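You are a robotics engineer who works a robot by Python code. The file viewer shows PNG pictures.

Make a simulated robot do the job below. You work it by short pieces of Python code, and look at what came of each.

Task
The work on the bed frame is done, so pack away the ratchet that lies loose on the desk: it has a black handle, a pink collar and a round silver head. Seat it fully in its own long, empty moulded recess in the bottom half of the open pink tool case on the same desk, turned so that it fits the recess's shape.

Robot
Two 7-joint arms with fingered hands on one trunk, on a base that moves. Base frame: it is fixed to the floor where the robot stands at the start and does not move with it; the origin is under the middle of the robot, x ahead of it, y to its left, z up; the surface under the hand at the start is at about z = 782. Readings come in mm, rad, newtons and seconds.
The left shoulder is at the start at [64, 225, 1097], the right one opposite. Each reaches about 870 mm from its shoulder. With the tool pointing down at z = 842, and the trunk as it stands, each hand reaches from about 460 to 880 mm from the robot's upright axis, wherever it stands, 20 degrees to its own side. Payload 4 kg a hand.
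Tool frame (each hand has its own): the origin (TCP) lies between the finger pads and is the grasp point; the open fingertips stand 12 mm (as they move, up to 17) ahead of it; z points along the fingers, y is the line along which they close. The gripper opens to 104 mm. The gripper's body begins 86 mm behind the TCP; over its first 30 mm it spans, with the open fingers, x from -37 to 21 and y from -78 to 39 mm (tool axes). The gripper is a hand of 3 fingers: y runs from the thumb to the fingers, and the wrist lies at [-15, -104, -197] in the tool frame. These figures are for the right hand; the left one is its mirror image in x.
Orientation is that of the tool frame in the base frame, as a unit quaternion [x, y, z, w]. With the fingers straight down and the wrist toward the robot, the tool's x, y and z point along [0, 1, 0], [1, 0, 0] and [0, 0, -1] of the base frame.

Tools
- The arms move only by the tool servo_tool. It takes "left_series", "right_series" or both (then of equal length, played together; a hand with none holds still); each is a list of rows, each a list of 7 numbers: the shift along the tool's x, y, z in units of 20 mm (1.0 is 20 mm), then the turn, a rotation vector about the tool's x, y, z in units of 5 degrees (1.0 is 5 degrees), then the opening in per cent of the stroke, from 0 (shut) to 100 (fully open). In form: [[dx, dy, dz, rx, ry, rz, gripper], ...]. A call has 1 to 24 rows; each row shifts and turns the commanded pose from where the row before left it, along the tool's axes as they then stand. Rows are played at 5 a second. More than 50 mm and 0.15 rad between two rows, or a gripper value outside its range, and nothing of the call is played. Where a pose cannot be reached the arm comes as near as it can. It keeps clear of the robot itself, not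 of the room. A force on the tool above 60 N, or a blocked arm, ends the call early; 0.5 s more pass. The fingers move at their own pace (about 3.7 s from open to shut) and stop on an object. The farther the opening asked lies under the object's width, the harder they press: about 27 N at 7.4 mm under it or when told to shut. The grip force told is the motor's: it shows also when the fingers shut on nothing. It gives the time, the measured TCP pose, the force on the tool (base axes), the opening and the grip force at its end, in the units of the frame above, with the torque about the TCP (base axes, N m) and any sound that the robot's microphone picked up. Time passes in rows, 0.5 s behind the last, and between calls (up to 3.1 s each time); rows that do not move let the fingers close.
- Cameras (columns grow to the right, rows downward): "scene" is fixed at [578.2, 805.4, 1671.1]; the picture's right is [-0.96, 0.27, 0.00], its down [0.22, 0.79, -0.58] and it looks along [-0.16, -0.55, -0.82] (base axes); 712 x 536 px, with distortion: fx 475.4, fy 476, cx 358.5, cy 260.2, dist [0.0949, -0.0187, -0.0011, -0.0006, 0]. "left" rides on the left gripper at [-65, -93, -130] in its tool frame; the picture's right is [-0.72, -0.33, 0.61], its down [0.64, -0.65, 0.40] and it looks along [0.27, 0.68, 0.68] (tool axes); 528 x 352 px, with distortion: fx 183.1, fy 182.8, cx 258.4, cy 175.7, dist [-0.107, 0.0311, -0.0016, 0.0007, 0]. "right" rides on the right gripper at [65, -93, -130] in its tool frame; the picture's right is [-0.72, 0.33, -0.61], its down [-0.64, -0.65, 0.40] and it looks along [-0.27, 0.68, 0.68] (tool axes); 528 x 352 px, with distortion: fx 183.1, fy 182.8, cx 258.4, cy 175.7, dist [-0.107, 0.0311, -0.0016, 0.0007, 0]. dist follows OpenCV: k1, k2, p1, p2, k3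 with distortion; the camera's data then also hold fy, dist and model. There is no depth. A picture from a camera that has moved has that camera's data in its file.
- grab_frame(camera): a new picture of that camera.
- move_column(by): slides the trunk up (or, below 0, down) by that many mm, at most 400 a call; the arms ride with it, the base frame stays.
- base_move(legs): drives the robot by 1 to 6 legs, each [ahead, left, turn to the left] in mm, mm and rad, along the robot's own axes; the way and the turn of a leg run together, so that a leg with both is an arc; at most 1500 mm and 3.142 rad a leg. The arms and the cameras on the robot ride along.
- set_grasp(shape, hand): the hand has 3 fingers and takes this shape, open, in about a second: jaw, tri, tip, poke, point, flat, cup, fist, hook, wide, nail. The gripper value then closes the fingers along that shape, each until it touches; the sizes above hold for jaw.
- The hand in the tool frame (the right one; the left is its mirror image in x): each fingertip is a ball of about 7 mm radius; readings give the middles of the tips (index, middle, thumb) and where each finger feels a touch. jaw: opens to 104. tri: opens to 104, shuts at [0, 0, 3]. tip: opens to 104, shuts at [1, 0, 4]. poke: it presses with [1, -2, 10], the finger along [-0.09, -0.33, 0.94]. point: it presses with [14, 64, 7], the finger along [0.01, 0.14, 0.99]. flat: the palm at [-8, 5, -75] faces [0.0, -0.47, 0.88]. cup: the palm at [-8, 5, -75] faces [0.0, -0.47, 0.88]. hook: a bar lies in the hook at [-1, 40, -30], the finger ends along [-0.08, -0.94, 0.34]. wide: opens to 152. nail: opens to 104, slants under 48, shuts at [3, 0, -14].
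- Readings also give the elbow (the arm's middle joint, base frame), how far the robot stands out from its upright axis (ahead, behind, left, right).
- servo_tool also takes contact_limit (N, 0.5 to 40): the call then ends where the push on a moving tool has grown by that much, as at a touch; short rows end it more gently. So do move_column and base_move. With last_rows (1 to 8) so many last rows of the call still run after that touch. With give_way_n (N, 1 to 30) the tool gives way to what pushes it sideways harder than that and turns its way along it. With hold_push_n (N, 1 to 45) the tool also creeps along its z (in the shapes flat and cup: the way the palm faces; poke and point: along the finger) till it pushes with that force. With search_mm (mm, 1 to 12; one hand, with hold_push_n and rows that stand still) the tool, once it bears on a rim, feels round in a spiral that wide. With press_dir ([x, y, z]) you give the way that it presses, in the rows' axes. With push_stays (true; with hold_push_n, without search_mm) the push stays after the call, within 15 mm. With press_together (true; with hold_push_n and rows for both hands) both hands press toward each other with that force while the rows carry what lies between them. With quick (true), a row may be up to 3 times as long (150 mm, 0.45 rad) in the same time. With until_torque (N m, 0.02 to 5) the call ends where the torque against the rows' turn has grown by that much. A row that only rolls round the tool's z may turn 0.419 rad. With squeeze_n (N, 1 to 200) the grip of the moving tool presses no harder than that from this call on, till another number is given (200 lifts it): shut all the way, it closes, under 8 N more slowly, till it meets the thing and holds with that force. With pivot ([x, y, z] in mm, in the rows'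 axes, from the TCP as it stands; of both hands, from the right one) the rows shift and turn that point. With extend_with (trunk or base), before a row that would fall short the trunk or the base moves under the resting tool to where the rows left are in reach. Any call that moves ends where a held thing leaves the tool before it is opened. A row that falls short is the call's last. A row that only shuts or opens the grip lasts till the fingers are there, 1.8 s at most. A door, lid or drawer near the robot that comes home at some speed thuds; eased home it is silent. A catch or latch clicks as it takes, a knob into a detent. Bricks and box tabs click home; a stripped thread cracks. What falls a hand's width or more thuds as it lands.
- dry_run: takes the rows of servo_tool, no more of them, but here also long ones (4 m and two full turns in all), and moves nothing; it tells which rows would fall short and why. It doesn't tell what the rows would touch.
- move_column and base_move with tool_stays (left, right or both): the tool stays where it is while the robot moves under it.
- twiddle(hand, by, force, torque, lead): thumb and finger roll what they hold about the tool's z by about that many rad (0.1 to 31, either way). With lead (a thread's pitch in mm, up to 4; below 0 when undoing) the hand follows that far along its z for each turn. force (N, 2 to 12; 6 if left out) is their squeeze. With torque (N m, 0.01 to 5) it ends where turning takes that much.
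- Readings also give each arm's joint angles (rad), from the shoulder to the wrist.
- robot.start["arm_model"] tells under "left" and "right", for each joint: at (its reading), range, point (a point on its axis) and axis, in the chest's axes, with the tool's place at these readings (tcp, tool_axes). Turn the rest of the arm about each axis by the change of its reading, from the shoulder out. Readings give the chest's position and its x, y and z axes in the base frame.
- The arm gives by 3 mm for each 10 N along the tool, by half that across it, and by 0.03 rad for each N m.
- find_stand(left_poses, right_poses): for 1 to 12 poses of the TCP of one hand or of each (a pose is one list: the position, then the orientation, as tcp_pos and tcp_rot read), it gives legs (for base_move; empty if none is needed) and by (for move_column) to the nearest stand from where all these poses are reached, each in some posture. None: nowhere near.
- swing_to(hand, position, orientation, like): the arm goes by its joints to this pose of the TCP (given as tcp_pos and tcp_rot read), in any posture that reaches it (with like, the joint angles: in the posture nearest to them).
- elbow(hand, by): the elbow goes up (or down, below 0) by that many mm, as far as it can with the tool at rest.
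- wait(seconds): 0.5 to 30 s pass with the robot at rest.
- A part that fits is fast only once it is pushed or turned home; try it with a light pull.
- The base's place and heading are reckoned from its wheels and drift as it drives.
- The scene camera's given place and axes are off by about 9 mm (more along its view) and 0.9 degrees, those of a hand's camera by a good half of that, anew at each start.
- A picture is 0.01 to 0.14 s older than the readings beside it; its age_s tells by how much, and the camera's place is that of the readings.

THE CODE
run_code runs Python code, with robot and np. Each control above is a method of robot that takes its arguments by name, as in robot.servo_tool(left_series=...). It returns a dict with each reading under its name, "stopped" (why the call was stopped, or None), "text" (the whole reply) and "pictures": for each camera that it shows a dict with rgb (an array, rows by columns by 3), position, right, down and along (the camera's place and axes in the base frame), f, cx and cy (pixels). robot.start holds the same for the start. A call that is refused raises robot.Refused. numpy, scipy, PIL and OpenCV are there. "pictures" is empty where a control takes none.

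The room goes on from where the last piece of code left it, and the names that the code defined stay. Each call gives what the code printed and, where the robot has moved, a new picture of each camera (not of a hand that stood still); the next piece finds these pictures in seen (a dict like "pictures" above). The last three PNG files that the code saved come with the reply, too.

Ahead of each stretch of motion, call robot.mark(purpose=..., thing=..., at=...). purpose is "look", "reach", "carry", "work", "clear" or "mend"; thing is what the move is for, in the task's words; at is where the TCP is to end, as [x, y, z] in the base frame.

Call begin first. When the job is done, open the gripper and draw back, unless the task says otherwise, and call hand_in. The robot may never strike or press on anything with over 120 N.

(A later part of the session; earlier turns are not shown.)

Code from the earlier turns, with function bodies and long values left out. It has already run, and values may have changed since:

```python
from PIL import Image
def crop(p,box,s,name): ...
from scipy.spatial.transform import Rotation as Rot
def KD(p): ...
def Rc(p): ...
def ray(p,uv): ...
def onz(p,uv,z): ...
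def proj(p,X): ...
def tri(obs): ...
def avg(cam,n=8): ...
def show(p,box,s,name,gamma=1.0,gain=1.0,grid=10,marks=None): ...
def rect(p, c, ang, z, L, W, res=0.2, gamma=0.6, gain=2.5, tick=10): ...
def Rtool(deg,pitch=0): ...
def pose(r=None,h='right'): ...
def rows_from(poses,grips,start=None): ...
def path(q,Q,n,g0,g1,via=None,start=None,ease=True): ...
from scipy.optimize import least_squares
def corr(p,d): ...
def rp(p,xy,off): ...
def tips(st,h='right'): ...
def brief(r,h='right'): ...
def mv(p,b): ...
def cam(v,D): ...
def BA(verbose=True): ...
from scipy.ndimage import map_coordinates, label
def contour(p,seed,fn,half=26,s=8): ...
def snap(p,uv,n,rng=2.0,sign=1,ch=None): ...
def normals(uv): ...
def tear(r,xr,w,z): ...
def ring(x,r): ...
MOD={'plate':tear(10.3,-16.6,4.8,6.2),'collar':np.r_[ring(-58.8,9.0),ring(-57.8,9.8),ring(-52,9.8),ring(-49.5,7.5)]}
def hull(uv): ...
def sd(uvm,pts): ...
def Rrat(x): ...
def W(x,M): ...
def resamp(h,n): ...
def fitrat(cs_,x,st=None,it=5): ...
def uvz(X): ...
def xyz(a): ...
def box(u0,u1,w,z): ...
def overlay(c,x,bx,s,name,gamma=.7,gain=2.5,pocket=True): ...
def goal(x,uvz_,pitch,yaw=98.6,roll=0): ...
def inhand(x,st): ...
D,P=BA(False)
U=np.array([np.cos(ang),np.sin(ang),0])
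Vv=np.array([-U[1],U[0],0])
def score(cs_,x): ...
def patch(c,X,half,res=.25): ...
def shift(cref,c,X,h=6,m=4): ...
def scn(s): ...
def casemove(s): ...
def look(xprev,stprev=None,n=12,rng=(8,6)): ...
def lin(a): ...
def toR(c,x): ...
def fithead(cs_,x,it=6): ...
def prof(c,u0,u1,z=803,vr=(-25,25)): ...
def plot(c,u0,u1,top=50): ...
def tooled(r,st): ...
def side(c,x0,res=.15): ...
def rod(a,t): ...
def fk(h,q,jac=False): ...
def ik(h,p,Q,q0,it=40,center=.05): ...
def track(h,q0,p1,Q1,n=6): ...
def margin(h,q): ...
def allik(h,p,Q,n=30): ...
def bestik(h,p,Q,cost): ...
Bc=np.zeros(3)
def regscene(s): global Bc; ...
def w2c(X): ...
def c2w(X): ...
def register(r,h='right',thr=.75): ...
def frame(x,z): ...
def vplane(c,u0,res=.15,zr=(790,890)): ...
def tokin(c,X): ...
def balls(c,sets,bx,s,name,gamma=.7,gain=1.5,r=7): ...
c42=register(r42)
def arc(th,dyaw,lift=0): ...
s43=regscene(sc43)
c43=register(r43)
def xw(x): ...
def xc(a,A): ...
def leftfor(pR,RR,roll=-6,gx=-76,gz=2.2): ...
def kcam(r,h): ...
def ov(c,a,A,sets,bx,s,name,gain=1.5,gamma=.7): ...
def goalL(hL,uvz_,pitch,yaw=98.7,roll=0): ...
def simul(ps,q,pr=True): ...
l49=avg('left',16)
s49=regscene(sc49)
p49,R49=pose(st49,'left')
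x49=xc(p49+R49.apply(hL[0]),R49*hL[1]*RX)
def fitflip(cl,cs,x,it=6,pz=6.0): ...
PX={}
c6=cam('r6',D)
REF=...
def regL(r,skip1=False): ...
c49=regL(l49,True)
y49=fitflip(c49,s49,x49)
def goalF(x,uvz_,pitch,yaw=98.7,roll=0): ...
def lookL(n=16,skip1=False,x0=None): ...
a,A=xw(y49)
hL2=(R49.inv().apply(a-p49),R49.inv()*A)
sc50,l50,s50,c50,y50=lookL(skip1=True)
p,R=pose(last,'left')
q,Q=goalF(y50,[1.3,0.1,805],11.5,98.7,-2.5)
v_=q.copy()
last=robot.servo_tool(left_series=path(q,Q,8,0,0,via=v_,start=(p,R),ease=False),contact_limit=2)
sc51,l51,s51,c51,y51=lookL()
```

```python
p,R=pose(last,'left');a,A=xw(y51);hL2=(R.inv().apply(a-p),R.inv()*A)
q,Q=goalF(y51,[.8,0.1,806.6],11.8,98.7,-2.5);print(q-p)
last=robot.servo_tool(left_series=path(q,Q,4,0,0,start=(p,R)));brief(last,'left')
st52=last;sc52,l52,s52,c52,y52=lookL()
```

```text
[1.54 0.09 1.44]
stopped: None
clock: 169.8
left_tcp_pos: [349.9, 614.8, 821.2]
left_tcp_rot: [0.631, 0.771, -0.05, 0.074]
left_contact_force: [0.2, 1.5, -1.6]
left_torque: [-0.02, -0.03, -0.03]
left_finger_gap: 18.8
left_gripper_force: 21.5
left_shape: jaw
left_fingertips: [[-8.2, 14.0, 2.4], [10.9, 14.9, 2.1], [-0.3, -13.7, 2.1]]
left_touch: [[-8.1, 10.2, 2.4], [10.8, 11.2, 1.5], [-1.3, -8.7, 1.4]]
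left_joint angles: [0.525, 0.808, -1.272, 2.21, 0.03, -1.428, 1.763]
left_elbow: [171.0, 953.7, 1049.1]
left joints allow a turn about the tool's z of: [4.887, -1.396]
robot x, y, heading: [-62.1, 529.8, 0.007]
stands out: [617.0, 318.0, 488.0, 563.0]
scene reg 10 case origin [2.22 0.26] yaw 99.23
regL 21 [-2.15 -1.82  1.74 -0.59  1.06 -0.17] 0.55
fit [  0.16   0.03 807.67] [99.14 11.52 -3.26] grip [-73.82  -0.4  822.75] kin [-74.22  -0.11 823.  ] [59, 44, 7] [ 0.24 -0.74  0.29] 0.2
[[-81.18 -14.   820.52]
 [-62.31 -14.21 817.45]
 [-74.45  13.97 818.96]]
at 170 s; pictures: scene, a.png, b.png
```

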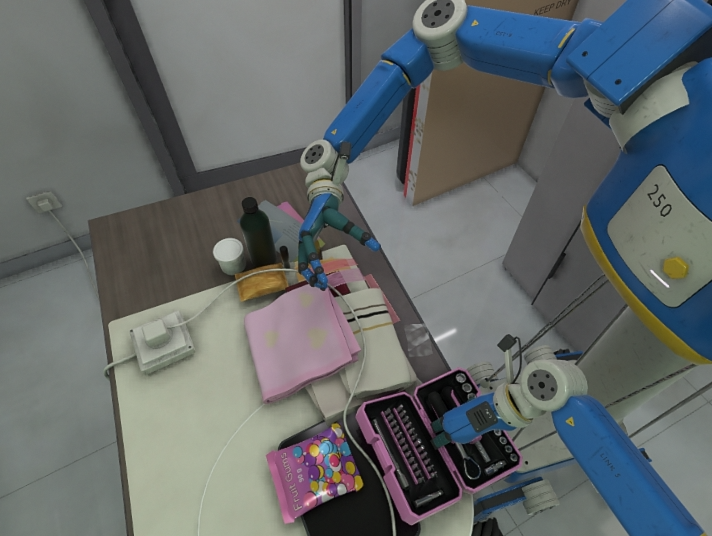

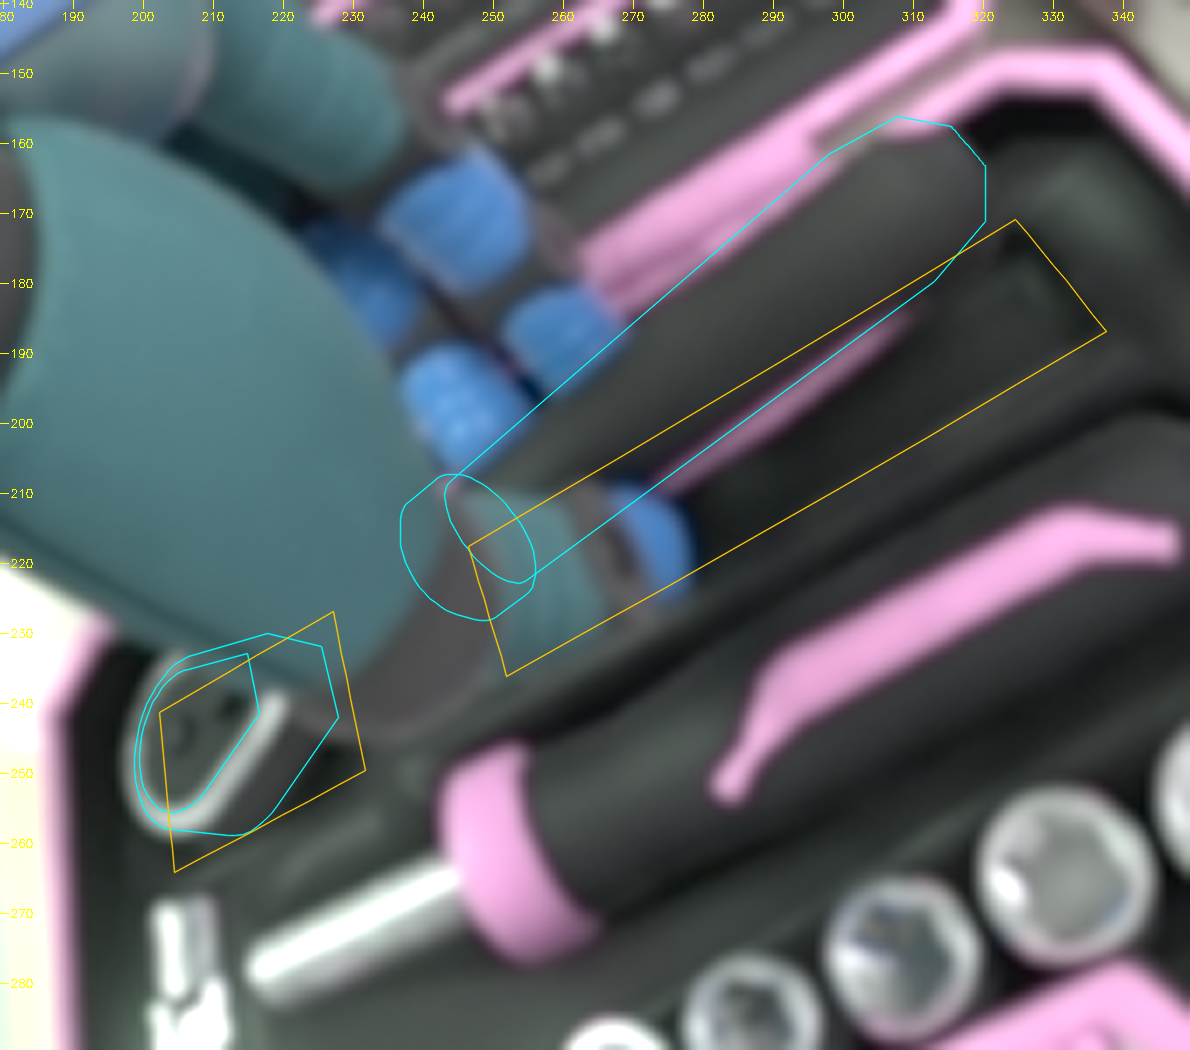

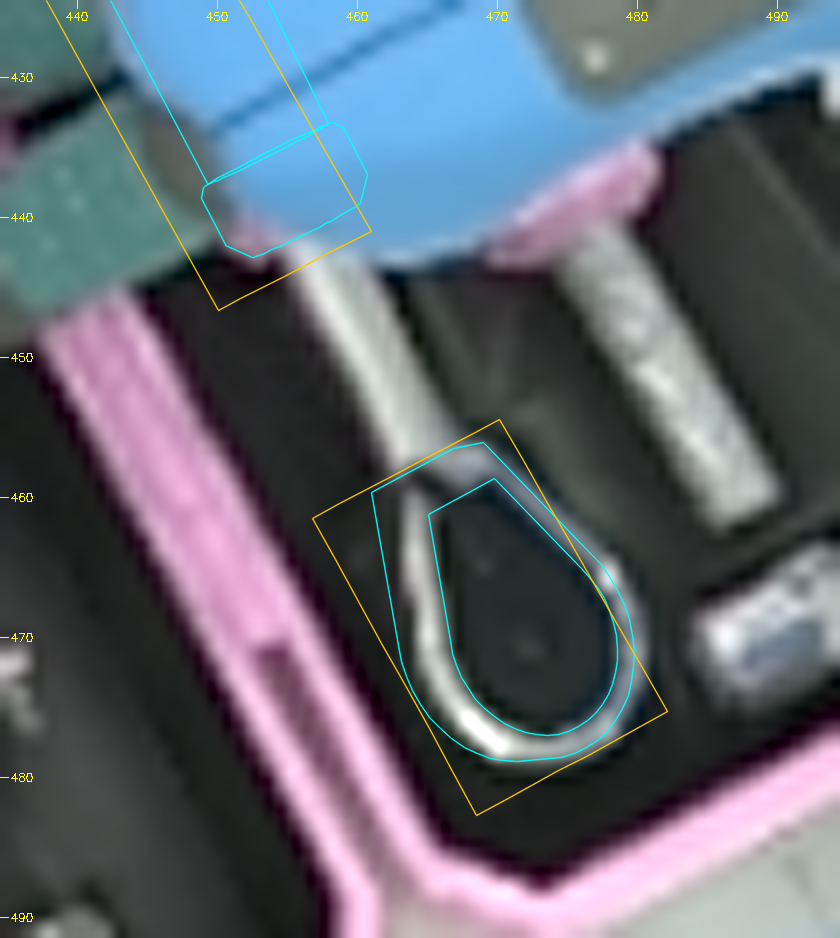

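```python
p,R=pose(last,'left')
robot.mark(purpose='clear',thing='ratchet',at=list(map(float,p+[0,0,35])))
rows=[[0,0,0,0,0,0,g] for g in (16,19,22,23,23)]+path(p+[0,0,35],R,7,23,24,start=(p,R))
last=robot.servo_tool(left_series=rows);brief(last,'left')
st53=last;sc53,l53,s53,c53,y53=lookL(x0=np.r_[xyz([0,0,805]),98.8,0,0])
```

```text
stopped: None
clock: 172.8
left_tcp_pos: [351.2, 614.4, 856.2]
left_tcp_rot: [0.631, 0.771, -0.05, 0.075]
left_contact_force: [0.5, 0.5, -0.9]
left_torque: [-0.03, -0.02, 0.0]
left_finger_gap: 24.3
left_gripper_force: 0.1
left_shape: jaw
left_fingertips: [[-6.9, 19.4, 3.8], [11.2, 18.8, 4.1], [-0.1, -19.6, 3.7]]
left_joint angles: [0.553, 0.827, -1.22, 2.292, 0.096, -1.501, 1.733]
left_elbow: [177.4, 960.8, 1061.9]
left joints allow a turn about the tool's z of: [4.538, -0.698]
robot x, y, heading: [-62.1, 529.8, 0.007]
stands out: [617.0, 318.0, 492.0, 563.0]
scene reg 10 case origin [2.29 0.21] yaw 99.2
regL 21 [-2.96 -1.18  1.5  -0.54  0.85 -0.27] 0.49
fit [ -1.29   1.49 806.9 ] [99.66 -0.55 -1.02] grip [-76.78   0.35 806.17] kin [-75.5   0.  805. ] [57, 40, 17] [ 0.23 -0.68  0.25] 0.21
[[-80.6  -20.6  854.03]
 [-62.88 -19.35 850.5 ]
 [-75.46  18.61 852.23]]
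at 173 s; pictures: scene, left, a.png, b.png
```

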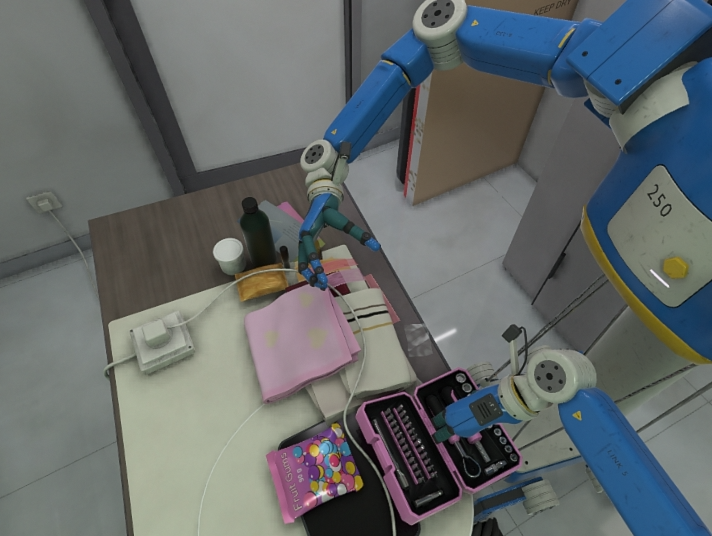

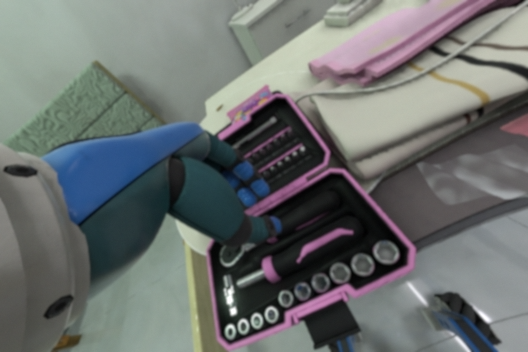

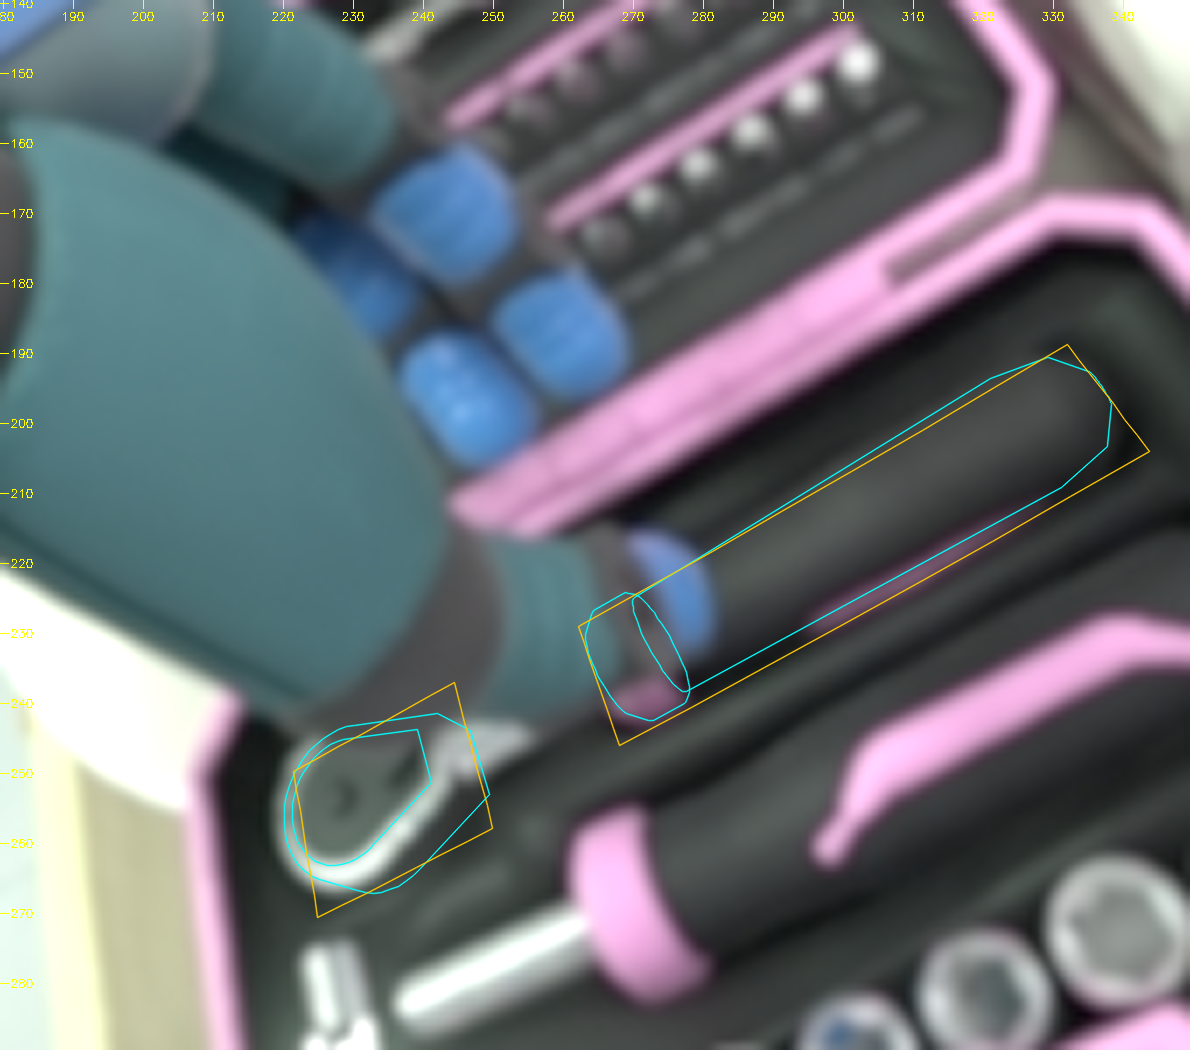

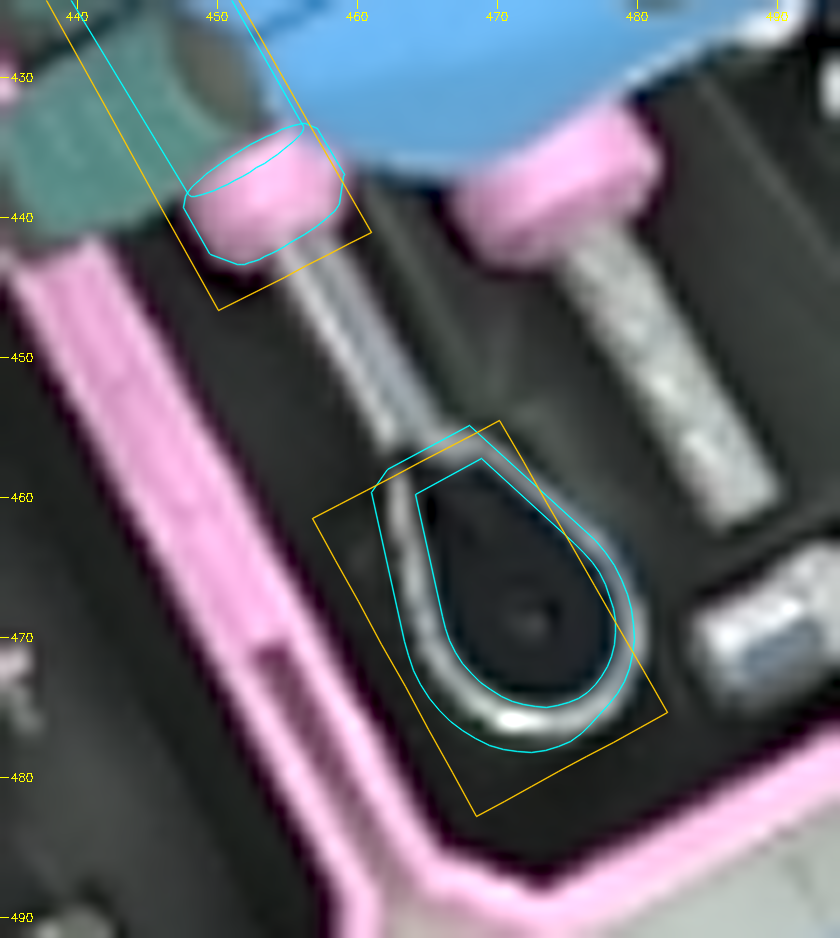

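```python
sc53=avg('scene',40);l53=avg('left',40);r53=avg('right',40)
s53=regscene(sc53);c53=regL(l53)
pl2=resamp(hull(MOD['plate'][:,:2].astype(np.float32)),80);nn=normals(pl2)
def ringpts(w,z=5.5): return np.c_[pl2+w*nn,np.full(len(pl2),z)]
def ridge(c,x,mask):
    M0=ringpts(1.2);uv=proj(c,W(x,M0));n=proj(c,W(x,ringpts(2.2)))-uv
    t=np.roll(uv,-1,0)-np.roll(uv,1,0);m=np.c_[t[:,1],-t[:,0]];m/=np.linalg.norm(m,axis=1)[:,None];m*=np.sign((m*n).sum(1))[:,None]
    g=(np.array(c['rgb'],float).mean(2)/255)**2.2;ss=np.linspace(-2.5,2.5,51);out=[]
    for i in range(len(uv)):
        if pl2[i,0]<-14 or not mask(uv[i]): continue
        pr=map_coordinates(g,(uv[i]+ss[:,None]*m[i]).T[::-1],order=3);k=pr.argmax()
        if 8<k<42 and pr[k]>1.8*max(pr[0],pr[-1]):
            w=np.clip(pr-.6*pr[k],0,None);out.append((i,uv[i]+m[i]*(w@ss/w.sum()),m[i]))
    return [np.array(a) for a in zip(*out)]
def fitring(cams,x,prior_pitch=None):
    x=np.array(x,float);x0=x.copy()
    for it in range(3):
        obs=[(c,*ridge(c,x,mk)) for c,mk in cams]
        def res(y): return np.concatenate([((proj(c,W(y,ringpts(y[6])[i]))-q)*m).sum(1)/.2 for c,i,q,m in obs]+[[(y[3]-x0[3])/1,(y[4]-x0[4])/.7,(y[6]-1.2)/.1]])
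        o=least_squares(res,np.r_[x,1.2],loss='soft_l1');x=o.x[:6]
    print('ring',uvz(x[:3]),x[3:],round(o.x[6],2),[len(a[1]) for a in obs],round(np.sqrt(np.mean(o.fun**2))*.2,2));return x
al=lambda u:True;ml=lambda u:u[1]>min(238+.42*(u[0]-208),247.5)
z50=fitring([(s50,al),(c50,ml)],y50);z51=fitring([(s51,al),(c51,ml)],y51);z52=fitring([(s52,al),(c52,ml)],y52);z53=fitring([(s53,al),(c53,ml)],y53)
cen=xyz([-55,0,803])
ims=[rect(c,cen,np.radians(98.8),z,190,60,res=.16,gamma=.8,gain=g) for c,z,g in ((s43,803,3.2),(s53,803,3.2),(c49,803,2.2),(c53,803,2.2))]
Image.fromarray(np.vstack(ims)).save('b.png')
show(r53,(200,265,280,345),12,'c.png',.7,2)
show(l53,(205,225,285,285),14,'a.png',.8,3)
```

```text
scene reg 10 case origin [2.25 0.25] yaw 99.19
regL 21 [-3.05 -1.32  1.55 -0.59  0.89 -0.26] 0.49
ring [  0.36  -0.54 815.71] [97.09 11.68 -2.79] 1.92 [65, 49] 0.28
ring [  0.84  -2.04 807.68] [94.79 10.03 -2.14] 1.83 [65, 47] 0.21
ring [ -0.12   0.06 807.83] [98.51 11.26 -1.15] 1.86 [65, 47] 0.23
ring [ -1.79   1.56 807.05] [99.97  1.17  0.96] 1.81 [65, 47] 0.23
at 173 s; pictures: b.png, c.png, a.png
```

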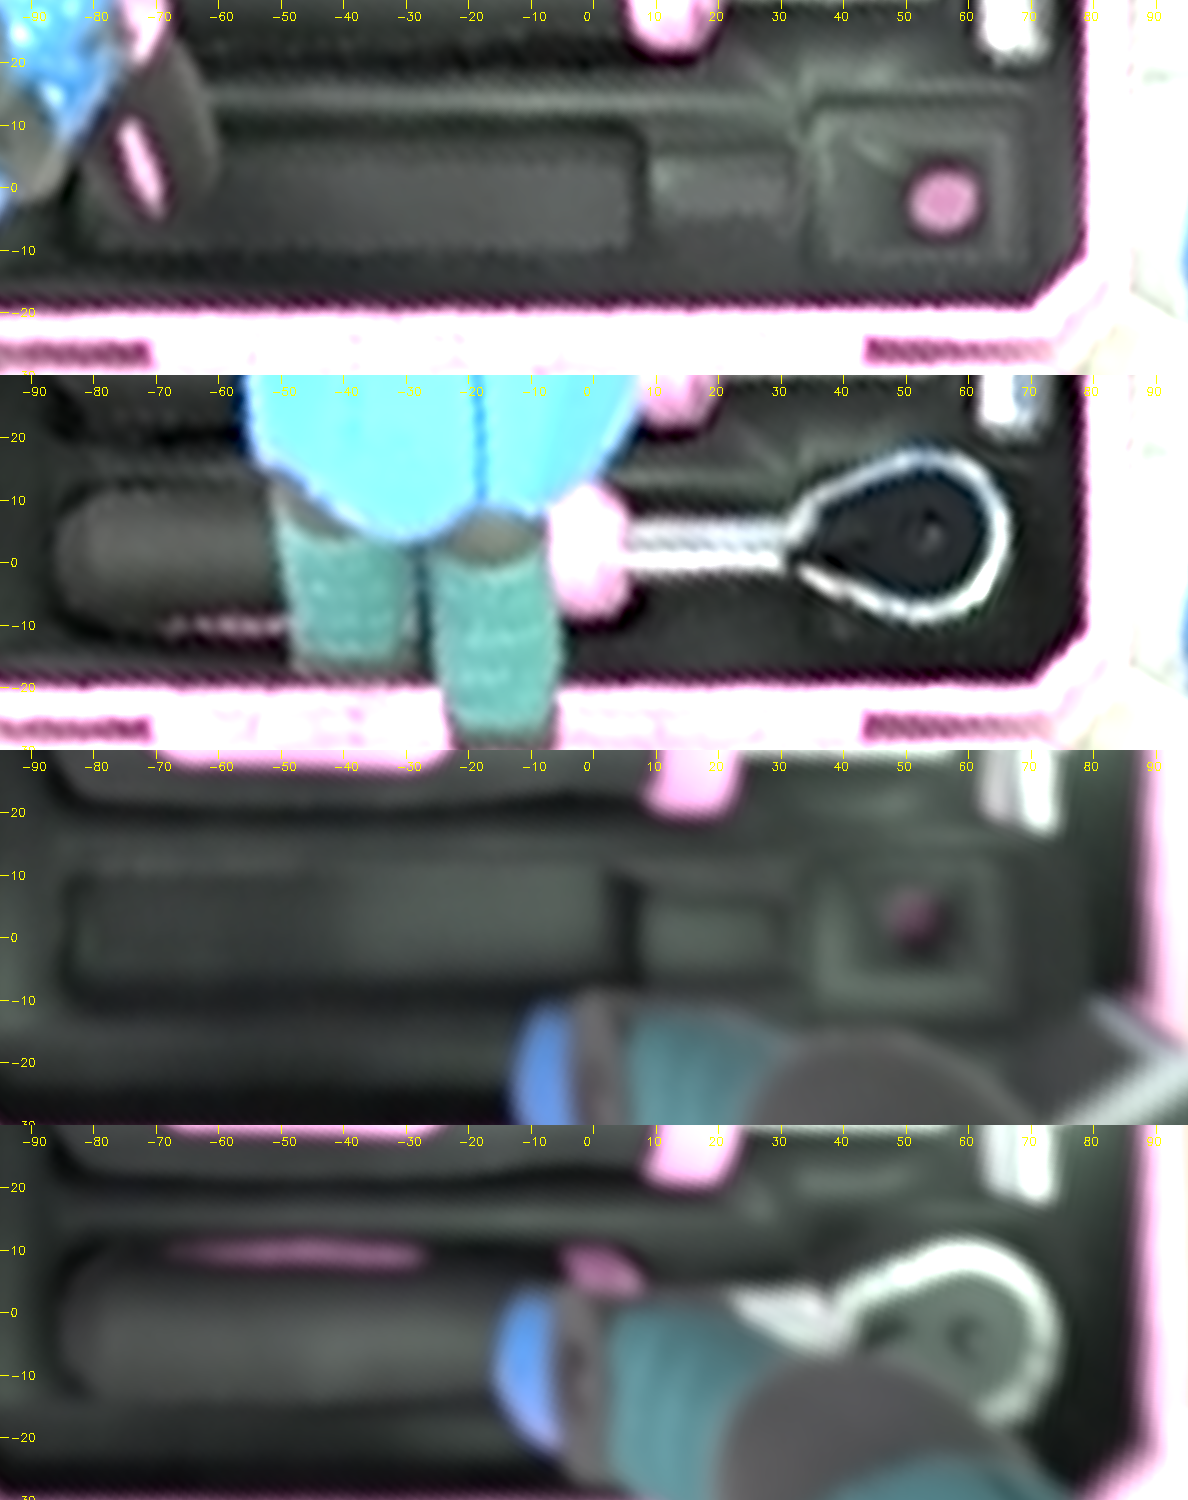

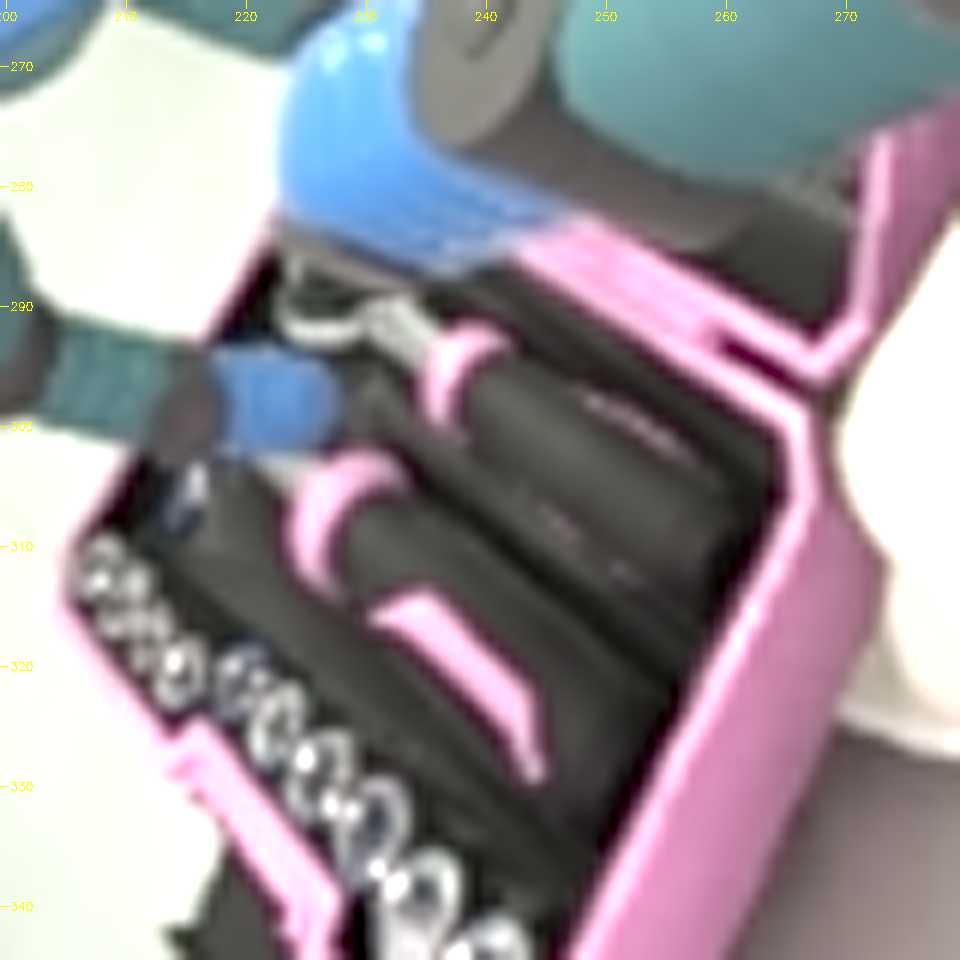

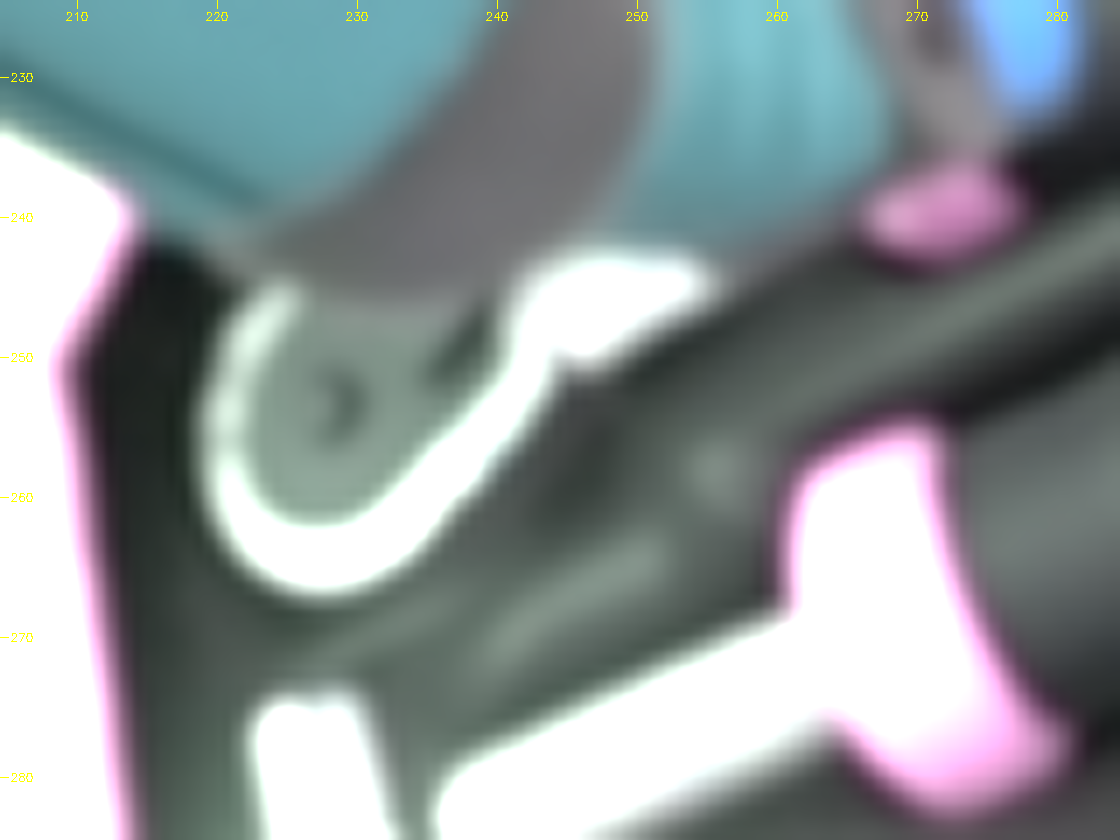

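```python
p,R=pose(last,'left');tm=np.array(last['left_fingertips'][1])
Qp=Rtool(100,17)*Rot.from_euler('X',2,degrees=True)
def tcpfor(a): return c2w(xyz(a))-Qp.apply(tm)
pp=tcpfor([-8,1.2,826]);print(uvz(np.array([w2c(t) for t in tcpfor([-8,1.2,819.5])+Qp.apply(last['left_fingertips'])])))
robot.mark(purpose='work',thing='ratchet',at=list(map(float,tcpfor([-7,0,819]))))
last=robot.servo_tool(left_series=path(pp,Qp,9,24,24,via=np.r_[pp[:2],p[2]],start=(p,R)));print(last['stopped'])
t=uvz(w2c(tips(last,'left')[1]));print(t)
p,R=pose(last,'left')
last=robot.servo_tool(left_series=path(tcpfor([-8,1.2,815]),R,8,24,24,start=(p,R),ease=False),contact_limit=4);brief(last,'left')
print(uvz(np.array([w2c(t) for t in tips(last,'left')])))
st54=last;sc54=avg('scene',16);l54=avg('left',16);s54=regscene(sc54)
overlay(s54,z53,np.array([435,425,505,500]),12,'b.png',gain=1.8);show(l54,(200,150,380,290),6,'a.png',.7,1.6)
```

```text
[[-25.22   0.35 825.06]
 [ -8.     1.2  819.5 ]
 [-18.84  39.41 824.47]]
None
[ -8.81   2.03 826.44]
stopped: stopped in row 7 (left hand): the force on the tool changed by as much as was asked; the commanded pose now lies on the row's line, as far along as the tool got
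clock: 177.0
left_tcp_pos: [321.8, 666.1, 828.0]
left_tcp_rot: [0.635, 0.758, -0.109, 0.103]
left_contact_force: [-1.2, 0.2, 1.3]
left_torque: [0.03, -0.04, -0.01]
left_finger_gap: 24.7
left_gripper_force: 0.1
left_shape: jaw
left_fingertips: [[-6.0, 20.6, 4.5], [11.2, 18.8, 4.1], [-0.1, -19.6, 3.7]]
left_touch: [-, [10.0, 16.9, 10.6], -]
left_joint angles: [0.393, 1.08, -1.199, 2.337, 0.054, -1.15, 1.798]
left_elbow: [116.9, 1020.1, 1095.5]
left joints allow a turn about the tool's z of: [5.934, -1.571]
robot x, y, heading: [-62.1, 529.8, 0.007]
stands out: [617.0, 318.0, 553.0, 563.0]
stopped in row 7 (left hand): the force on the tool changed by as much as was asked; the commanded pose now lies on the row's line, as far along as the tool got
[[-24.99  -0.74 824.76]
 [ -8.46   1.4  820.14]
 [-19.54  39.53 825.17]]
scene reg 9 case origin [2.23 0.22] yaw 99.25
at 177 s; pictures: scene, left, b.png, a.png
```

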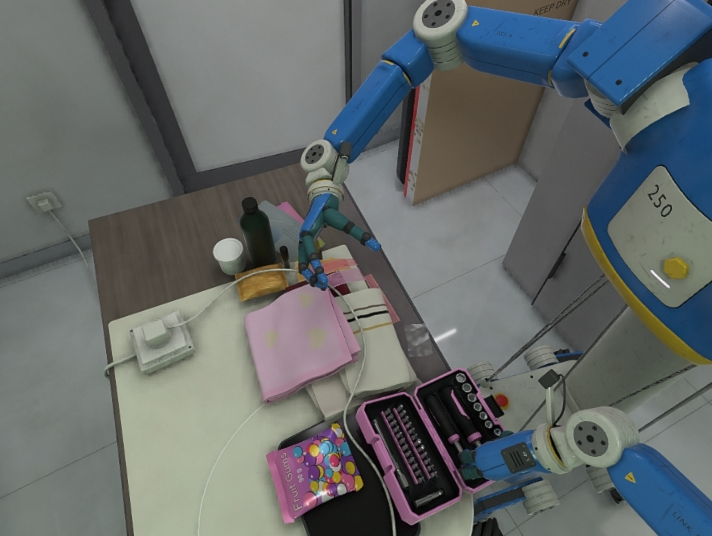

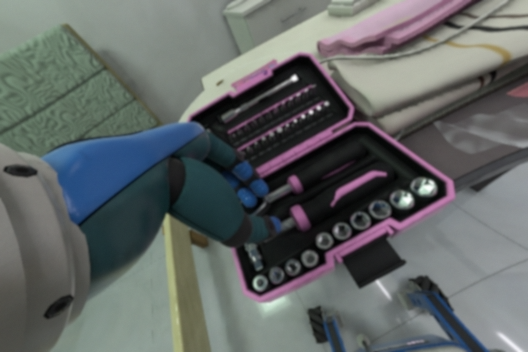

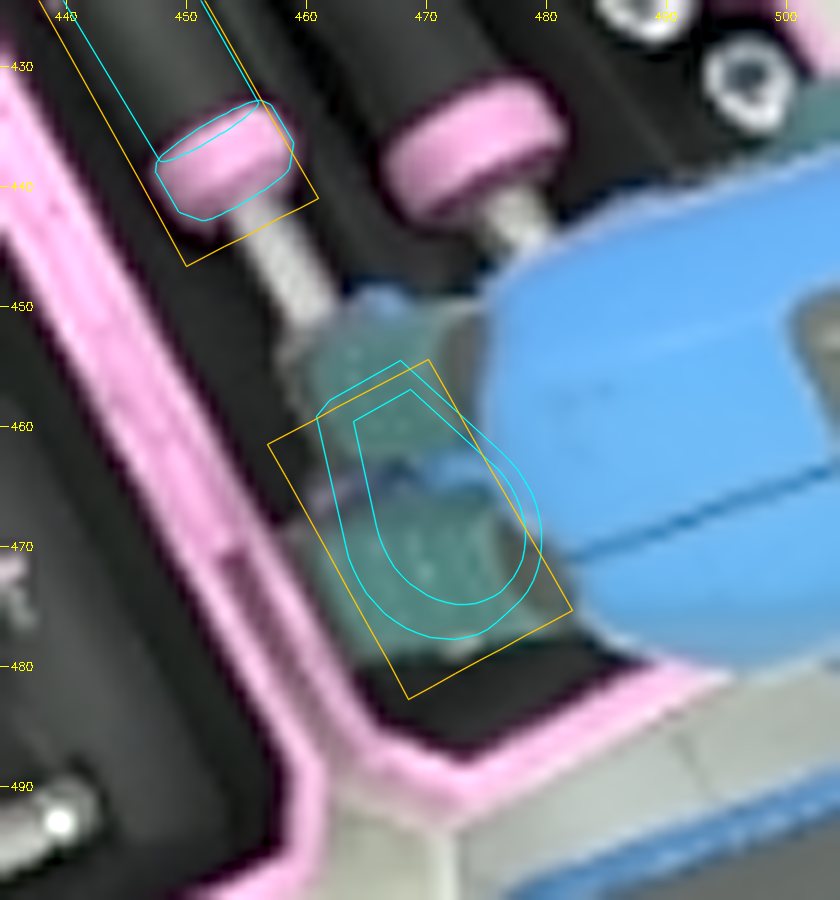

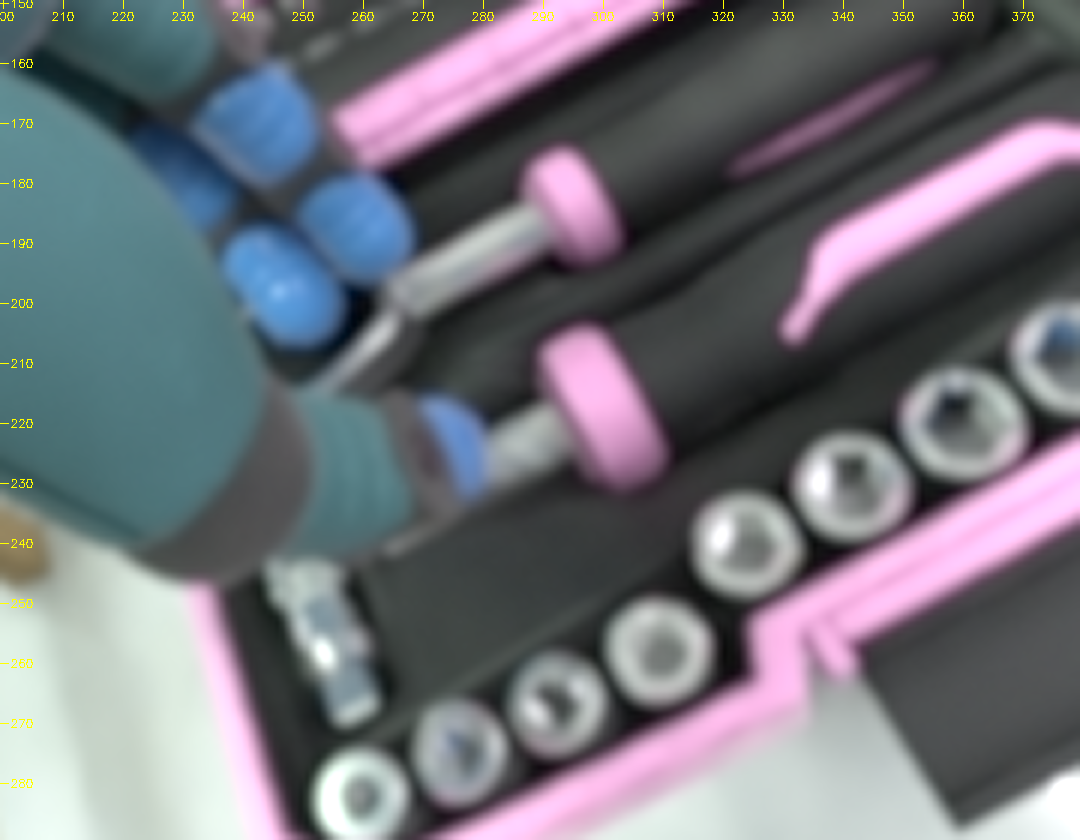

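```python
p,R=pose(last,'left');dd=c2w(xyz([2.4,-2.0,0]))-c2w(xyz([0,0,0]))
rows=[[0,0,0,0,0,0,24]]*2+path(p+dd,R,6,24,24,start=(p,R),ease=False)+[[0,0,0,0,0,0,24]]*2
last=robot.servo_tool(left_series=rows,hold_push_n=5,press_dir=list(map(float,R.inv().apply([0,0,-1]))));brief(last,'left')
print(uvz(np.array([w2c(t) for t in tips(last,'left')])))
st55=last;sc55=avg('scene',16);l55=avg('left',16);s55=regscene(sc55)
overlay(s55,z53,np.array([435,425,505,500]),12,'b.png',gain=1.8);show(l55,(200,150,380,290),6,'a.png',.7,1.6)
print(shift(s54,s55,xyz([-56,0,812]),9,5))
```

```text
stopped: None
clock: 179.6
left_tcp_pos: [323.0, 669.0, 826.6]
left_tcp_rot: [0.635, 0.758, -0.109, 0.103]
left_contact_force: [-1.3, 1.3, 3.4]
left_mean force: [-1.27, -0.07, 3.53]
left_torque: [0.1, -0.03, 0.03]
left_finger_gap: 25.4
left_gripper_force: 0.0
left_shape: jaw
left_fingertips: [[-6.0, 20.6, 4.5], [11.1, 21.2, 4.3], [-0.1, -19.6, 3.7]]
left_touch: [-, [14.4, 19.3, 11.0], -]
left_joint angles: [0.389, 1.084, -1.199, 2.33, 0.051, -1.14, 1.798]
left_elbow: [112.3, 1021.1, 1094.7]
left joints allow a turn about the tool's z of: [5.934, -1.571]
robot x, y, heading: [-62.1, 529.8, 0.007]
stands out: [617.0, 318.0, 553.0, 563.0]
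[[-22.3   -2.33 823.36]
 [ -5.9   -2.61 818.49]
 [-16.81  37.93 823.77]]
scene reg 9 case origin [2.18 0.13] yaw 99.23
(array([-0.75, -1.  ]), np.float32(0.9917469))
at 180 s; pictures: scene, b.png, a.png
```

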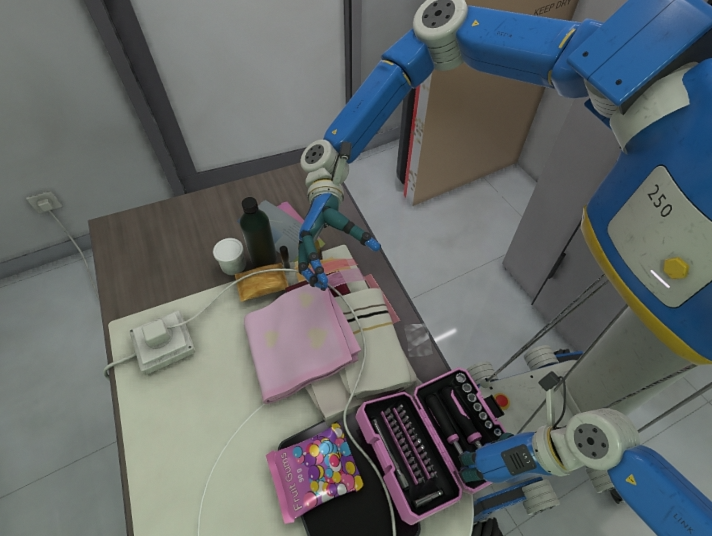

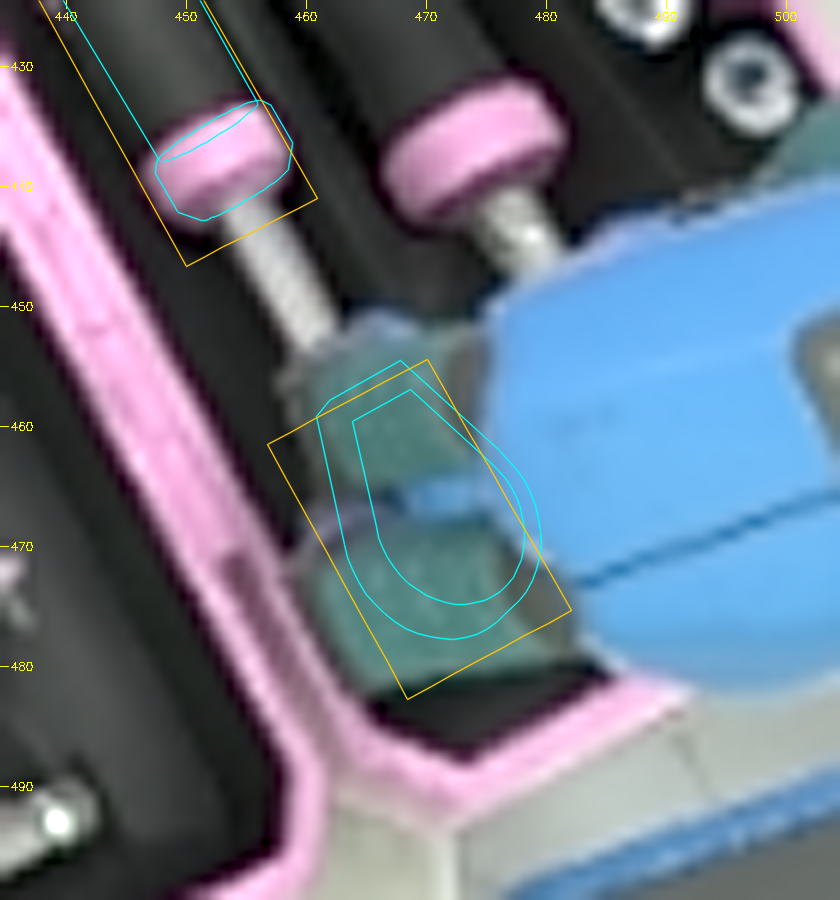

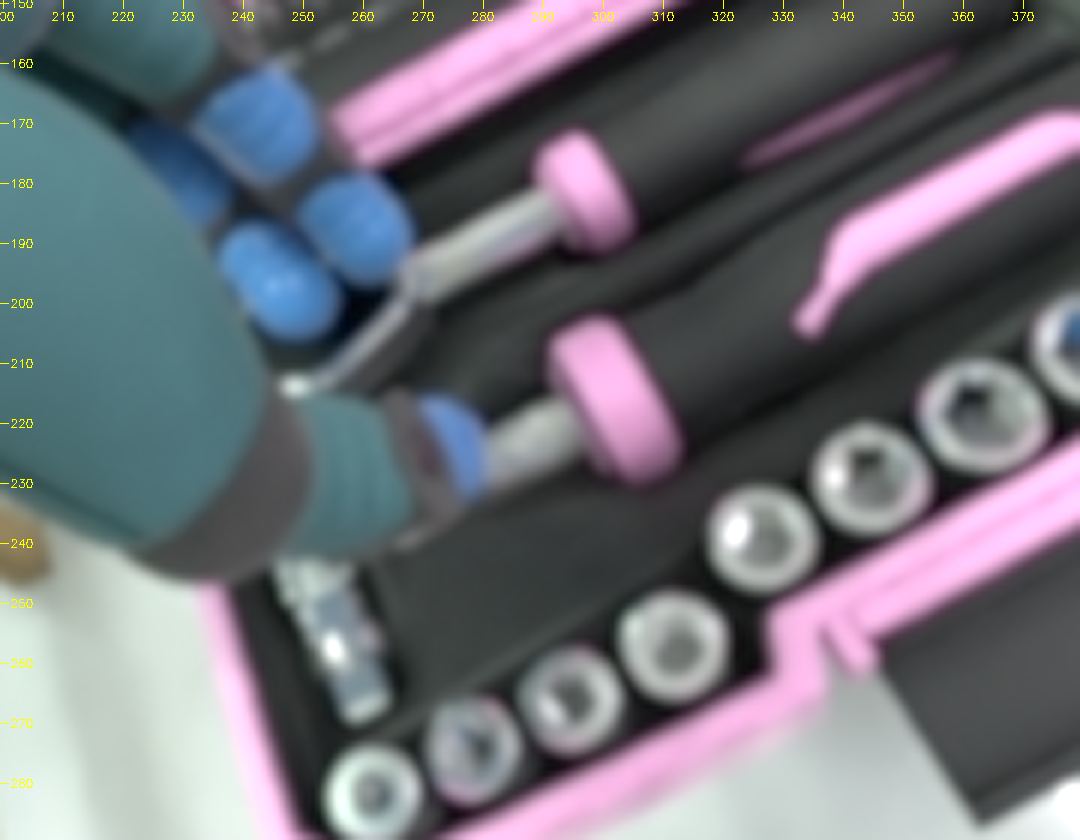

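```python
p,R=pose(last,'left');pu=np.array([335,645,900.])
robot.mark(purpose='clear',thing='ratchet',at=list(map(float,pu)))
last=robot.servo_tool(left_series=path(pu,Rtool(99,6),10,24,24,via=p+[0,0,45],start=(p,R)));brief(last,'left')
st56=last;sc56=avg('scene',40);l56=avg('left',40);s56=regscene(sc56);c56=regL(l56)
ml2=lambda u:u[1]>247.5
y56=fitflip(c56,s56,y53);z56=fitring([(s56,al),(c56,ml2)],y56)
overlay(c56,y56,np.array([215,175,385,310]),7,'a.png',gain=1.8);show(sc56,(400,360,530,500),7,'b.png',.7,1.8)
ims=[rect(c,cen,np.radians(98.8),z,190,60,res=.16,gamma=.8,gain=g) for c,z,g in ((s43,803,3.2),(s56,803,3.2),(c56,803,2.2))]
Image.fromarray(np.vstack(ims)).save('c.png')
```

```text
stopped: None
clock: 181.9
left_tcp_pos: [335.4, 644.8, 898.6]
left_tcp_rot: [0.65, 0.758, -0.035, 0.041]
left_contact_force: [0.2, 0.4, 0.2]
left_torque: [-0.02, 0.01, 0.02]
left_finger_gap: 25.6
left_gripper_force: 0.1
left_shape: jaw
left_fingertips: [[-6.0, 20.6, 4.5], [11.6, 19.7, 4.7], [-0.1, -19.6, 3.7]]
left_joint angles: [0.607, 0.946, -1.176, 2.447, 0.234, -1.588, 1.672]
left_elbow: [180.5, 982.6, 1092.8]
left joints allow a turn about the tool's z of: [1.396, -0.524]
robot x, y, heading: [-62.1, 529.8, 0.007]
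stands out: [617.0, 318.0, 517.0, 563.0]
scene reg 11 case origin [2.14 0.03] yaw 99.17
regL 20 [ 0.49 -0.19  1.09 -0.53  0.45 -0.21] 0.43
fit [ -1.14  -2.09 810.74] [97.31 -3.58 10.31] grip [-76.47  -0.13 806.03] kin [-76.78   0.35 806.17] [57, 0, 5] [0.13 0.   0.22] 0.15
Traceback (most recent call last):
  File "code102", line 6, in <module>
    y56=fitflip(c56,s56,y53);z56=fitring([(s56,al),(c56,ml2)],y56)
                                 ~~~~~~~^^^^^^^^^^^^^^^^^^^^^^^^^^
  File "code99", line 20, in fitring
    o=least_squares(res,np.r_[x,1.2],loss='soft_l1');x=o.x[:6]
  File "code99", line 19, in res
    def res(y): return np.concatenate([((proj(c,W(y,ringpts(y[6])[i]))-q)*m).sum(1)/.2 for c,i,q,m in obs]+[[(y[3]-x0[3])/1,(y[4]-x0[4])/.7,(y[6]-1.2)/.1]])
                                                                                           ^^^^^^^
ValueError: not enough values to unpack (expected 4, got 1)
at 182 s; pictures: scene, left
```

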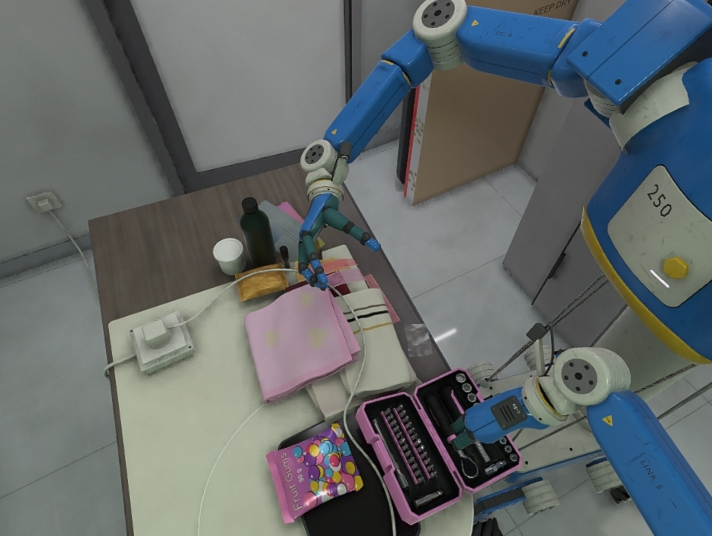

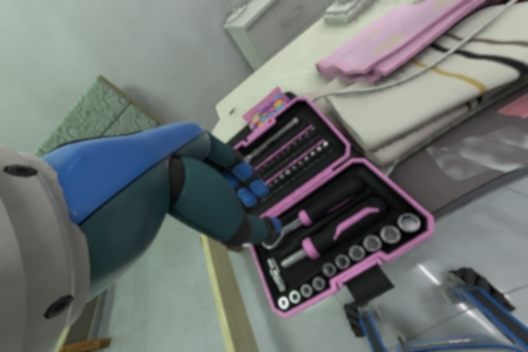

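```python
overlay(c56,z53,np.array([245,180,375,270]),9,'a.png',gain=1.8,pocket=False)
ims=[rect(c,cen,np.radians(98.8),z,190,60,res=.16,gamma=.8,gain=g) for c,z,g in ((s53,812.5,2.2),(s56,812.5,2.2),(c53,812.5,1.8),(c56,812.5,1.8))]
Image.fromarray(np.vstack(ims)).save('c.png')
r56=avg('right',30);show(r56,(200,265,280,345),12,'b.png',.7,2)
```

```text
at 182 s; pictures: a.png, c.png, b.png
```

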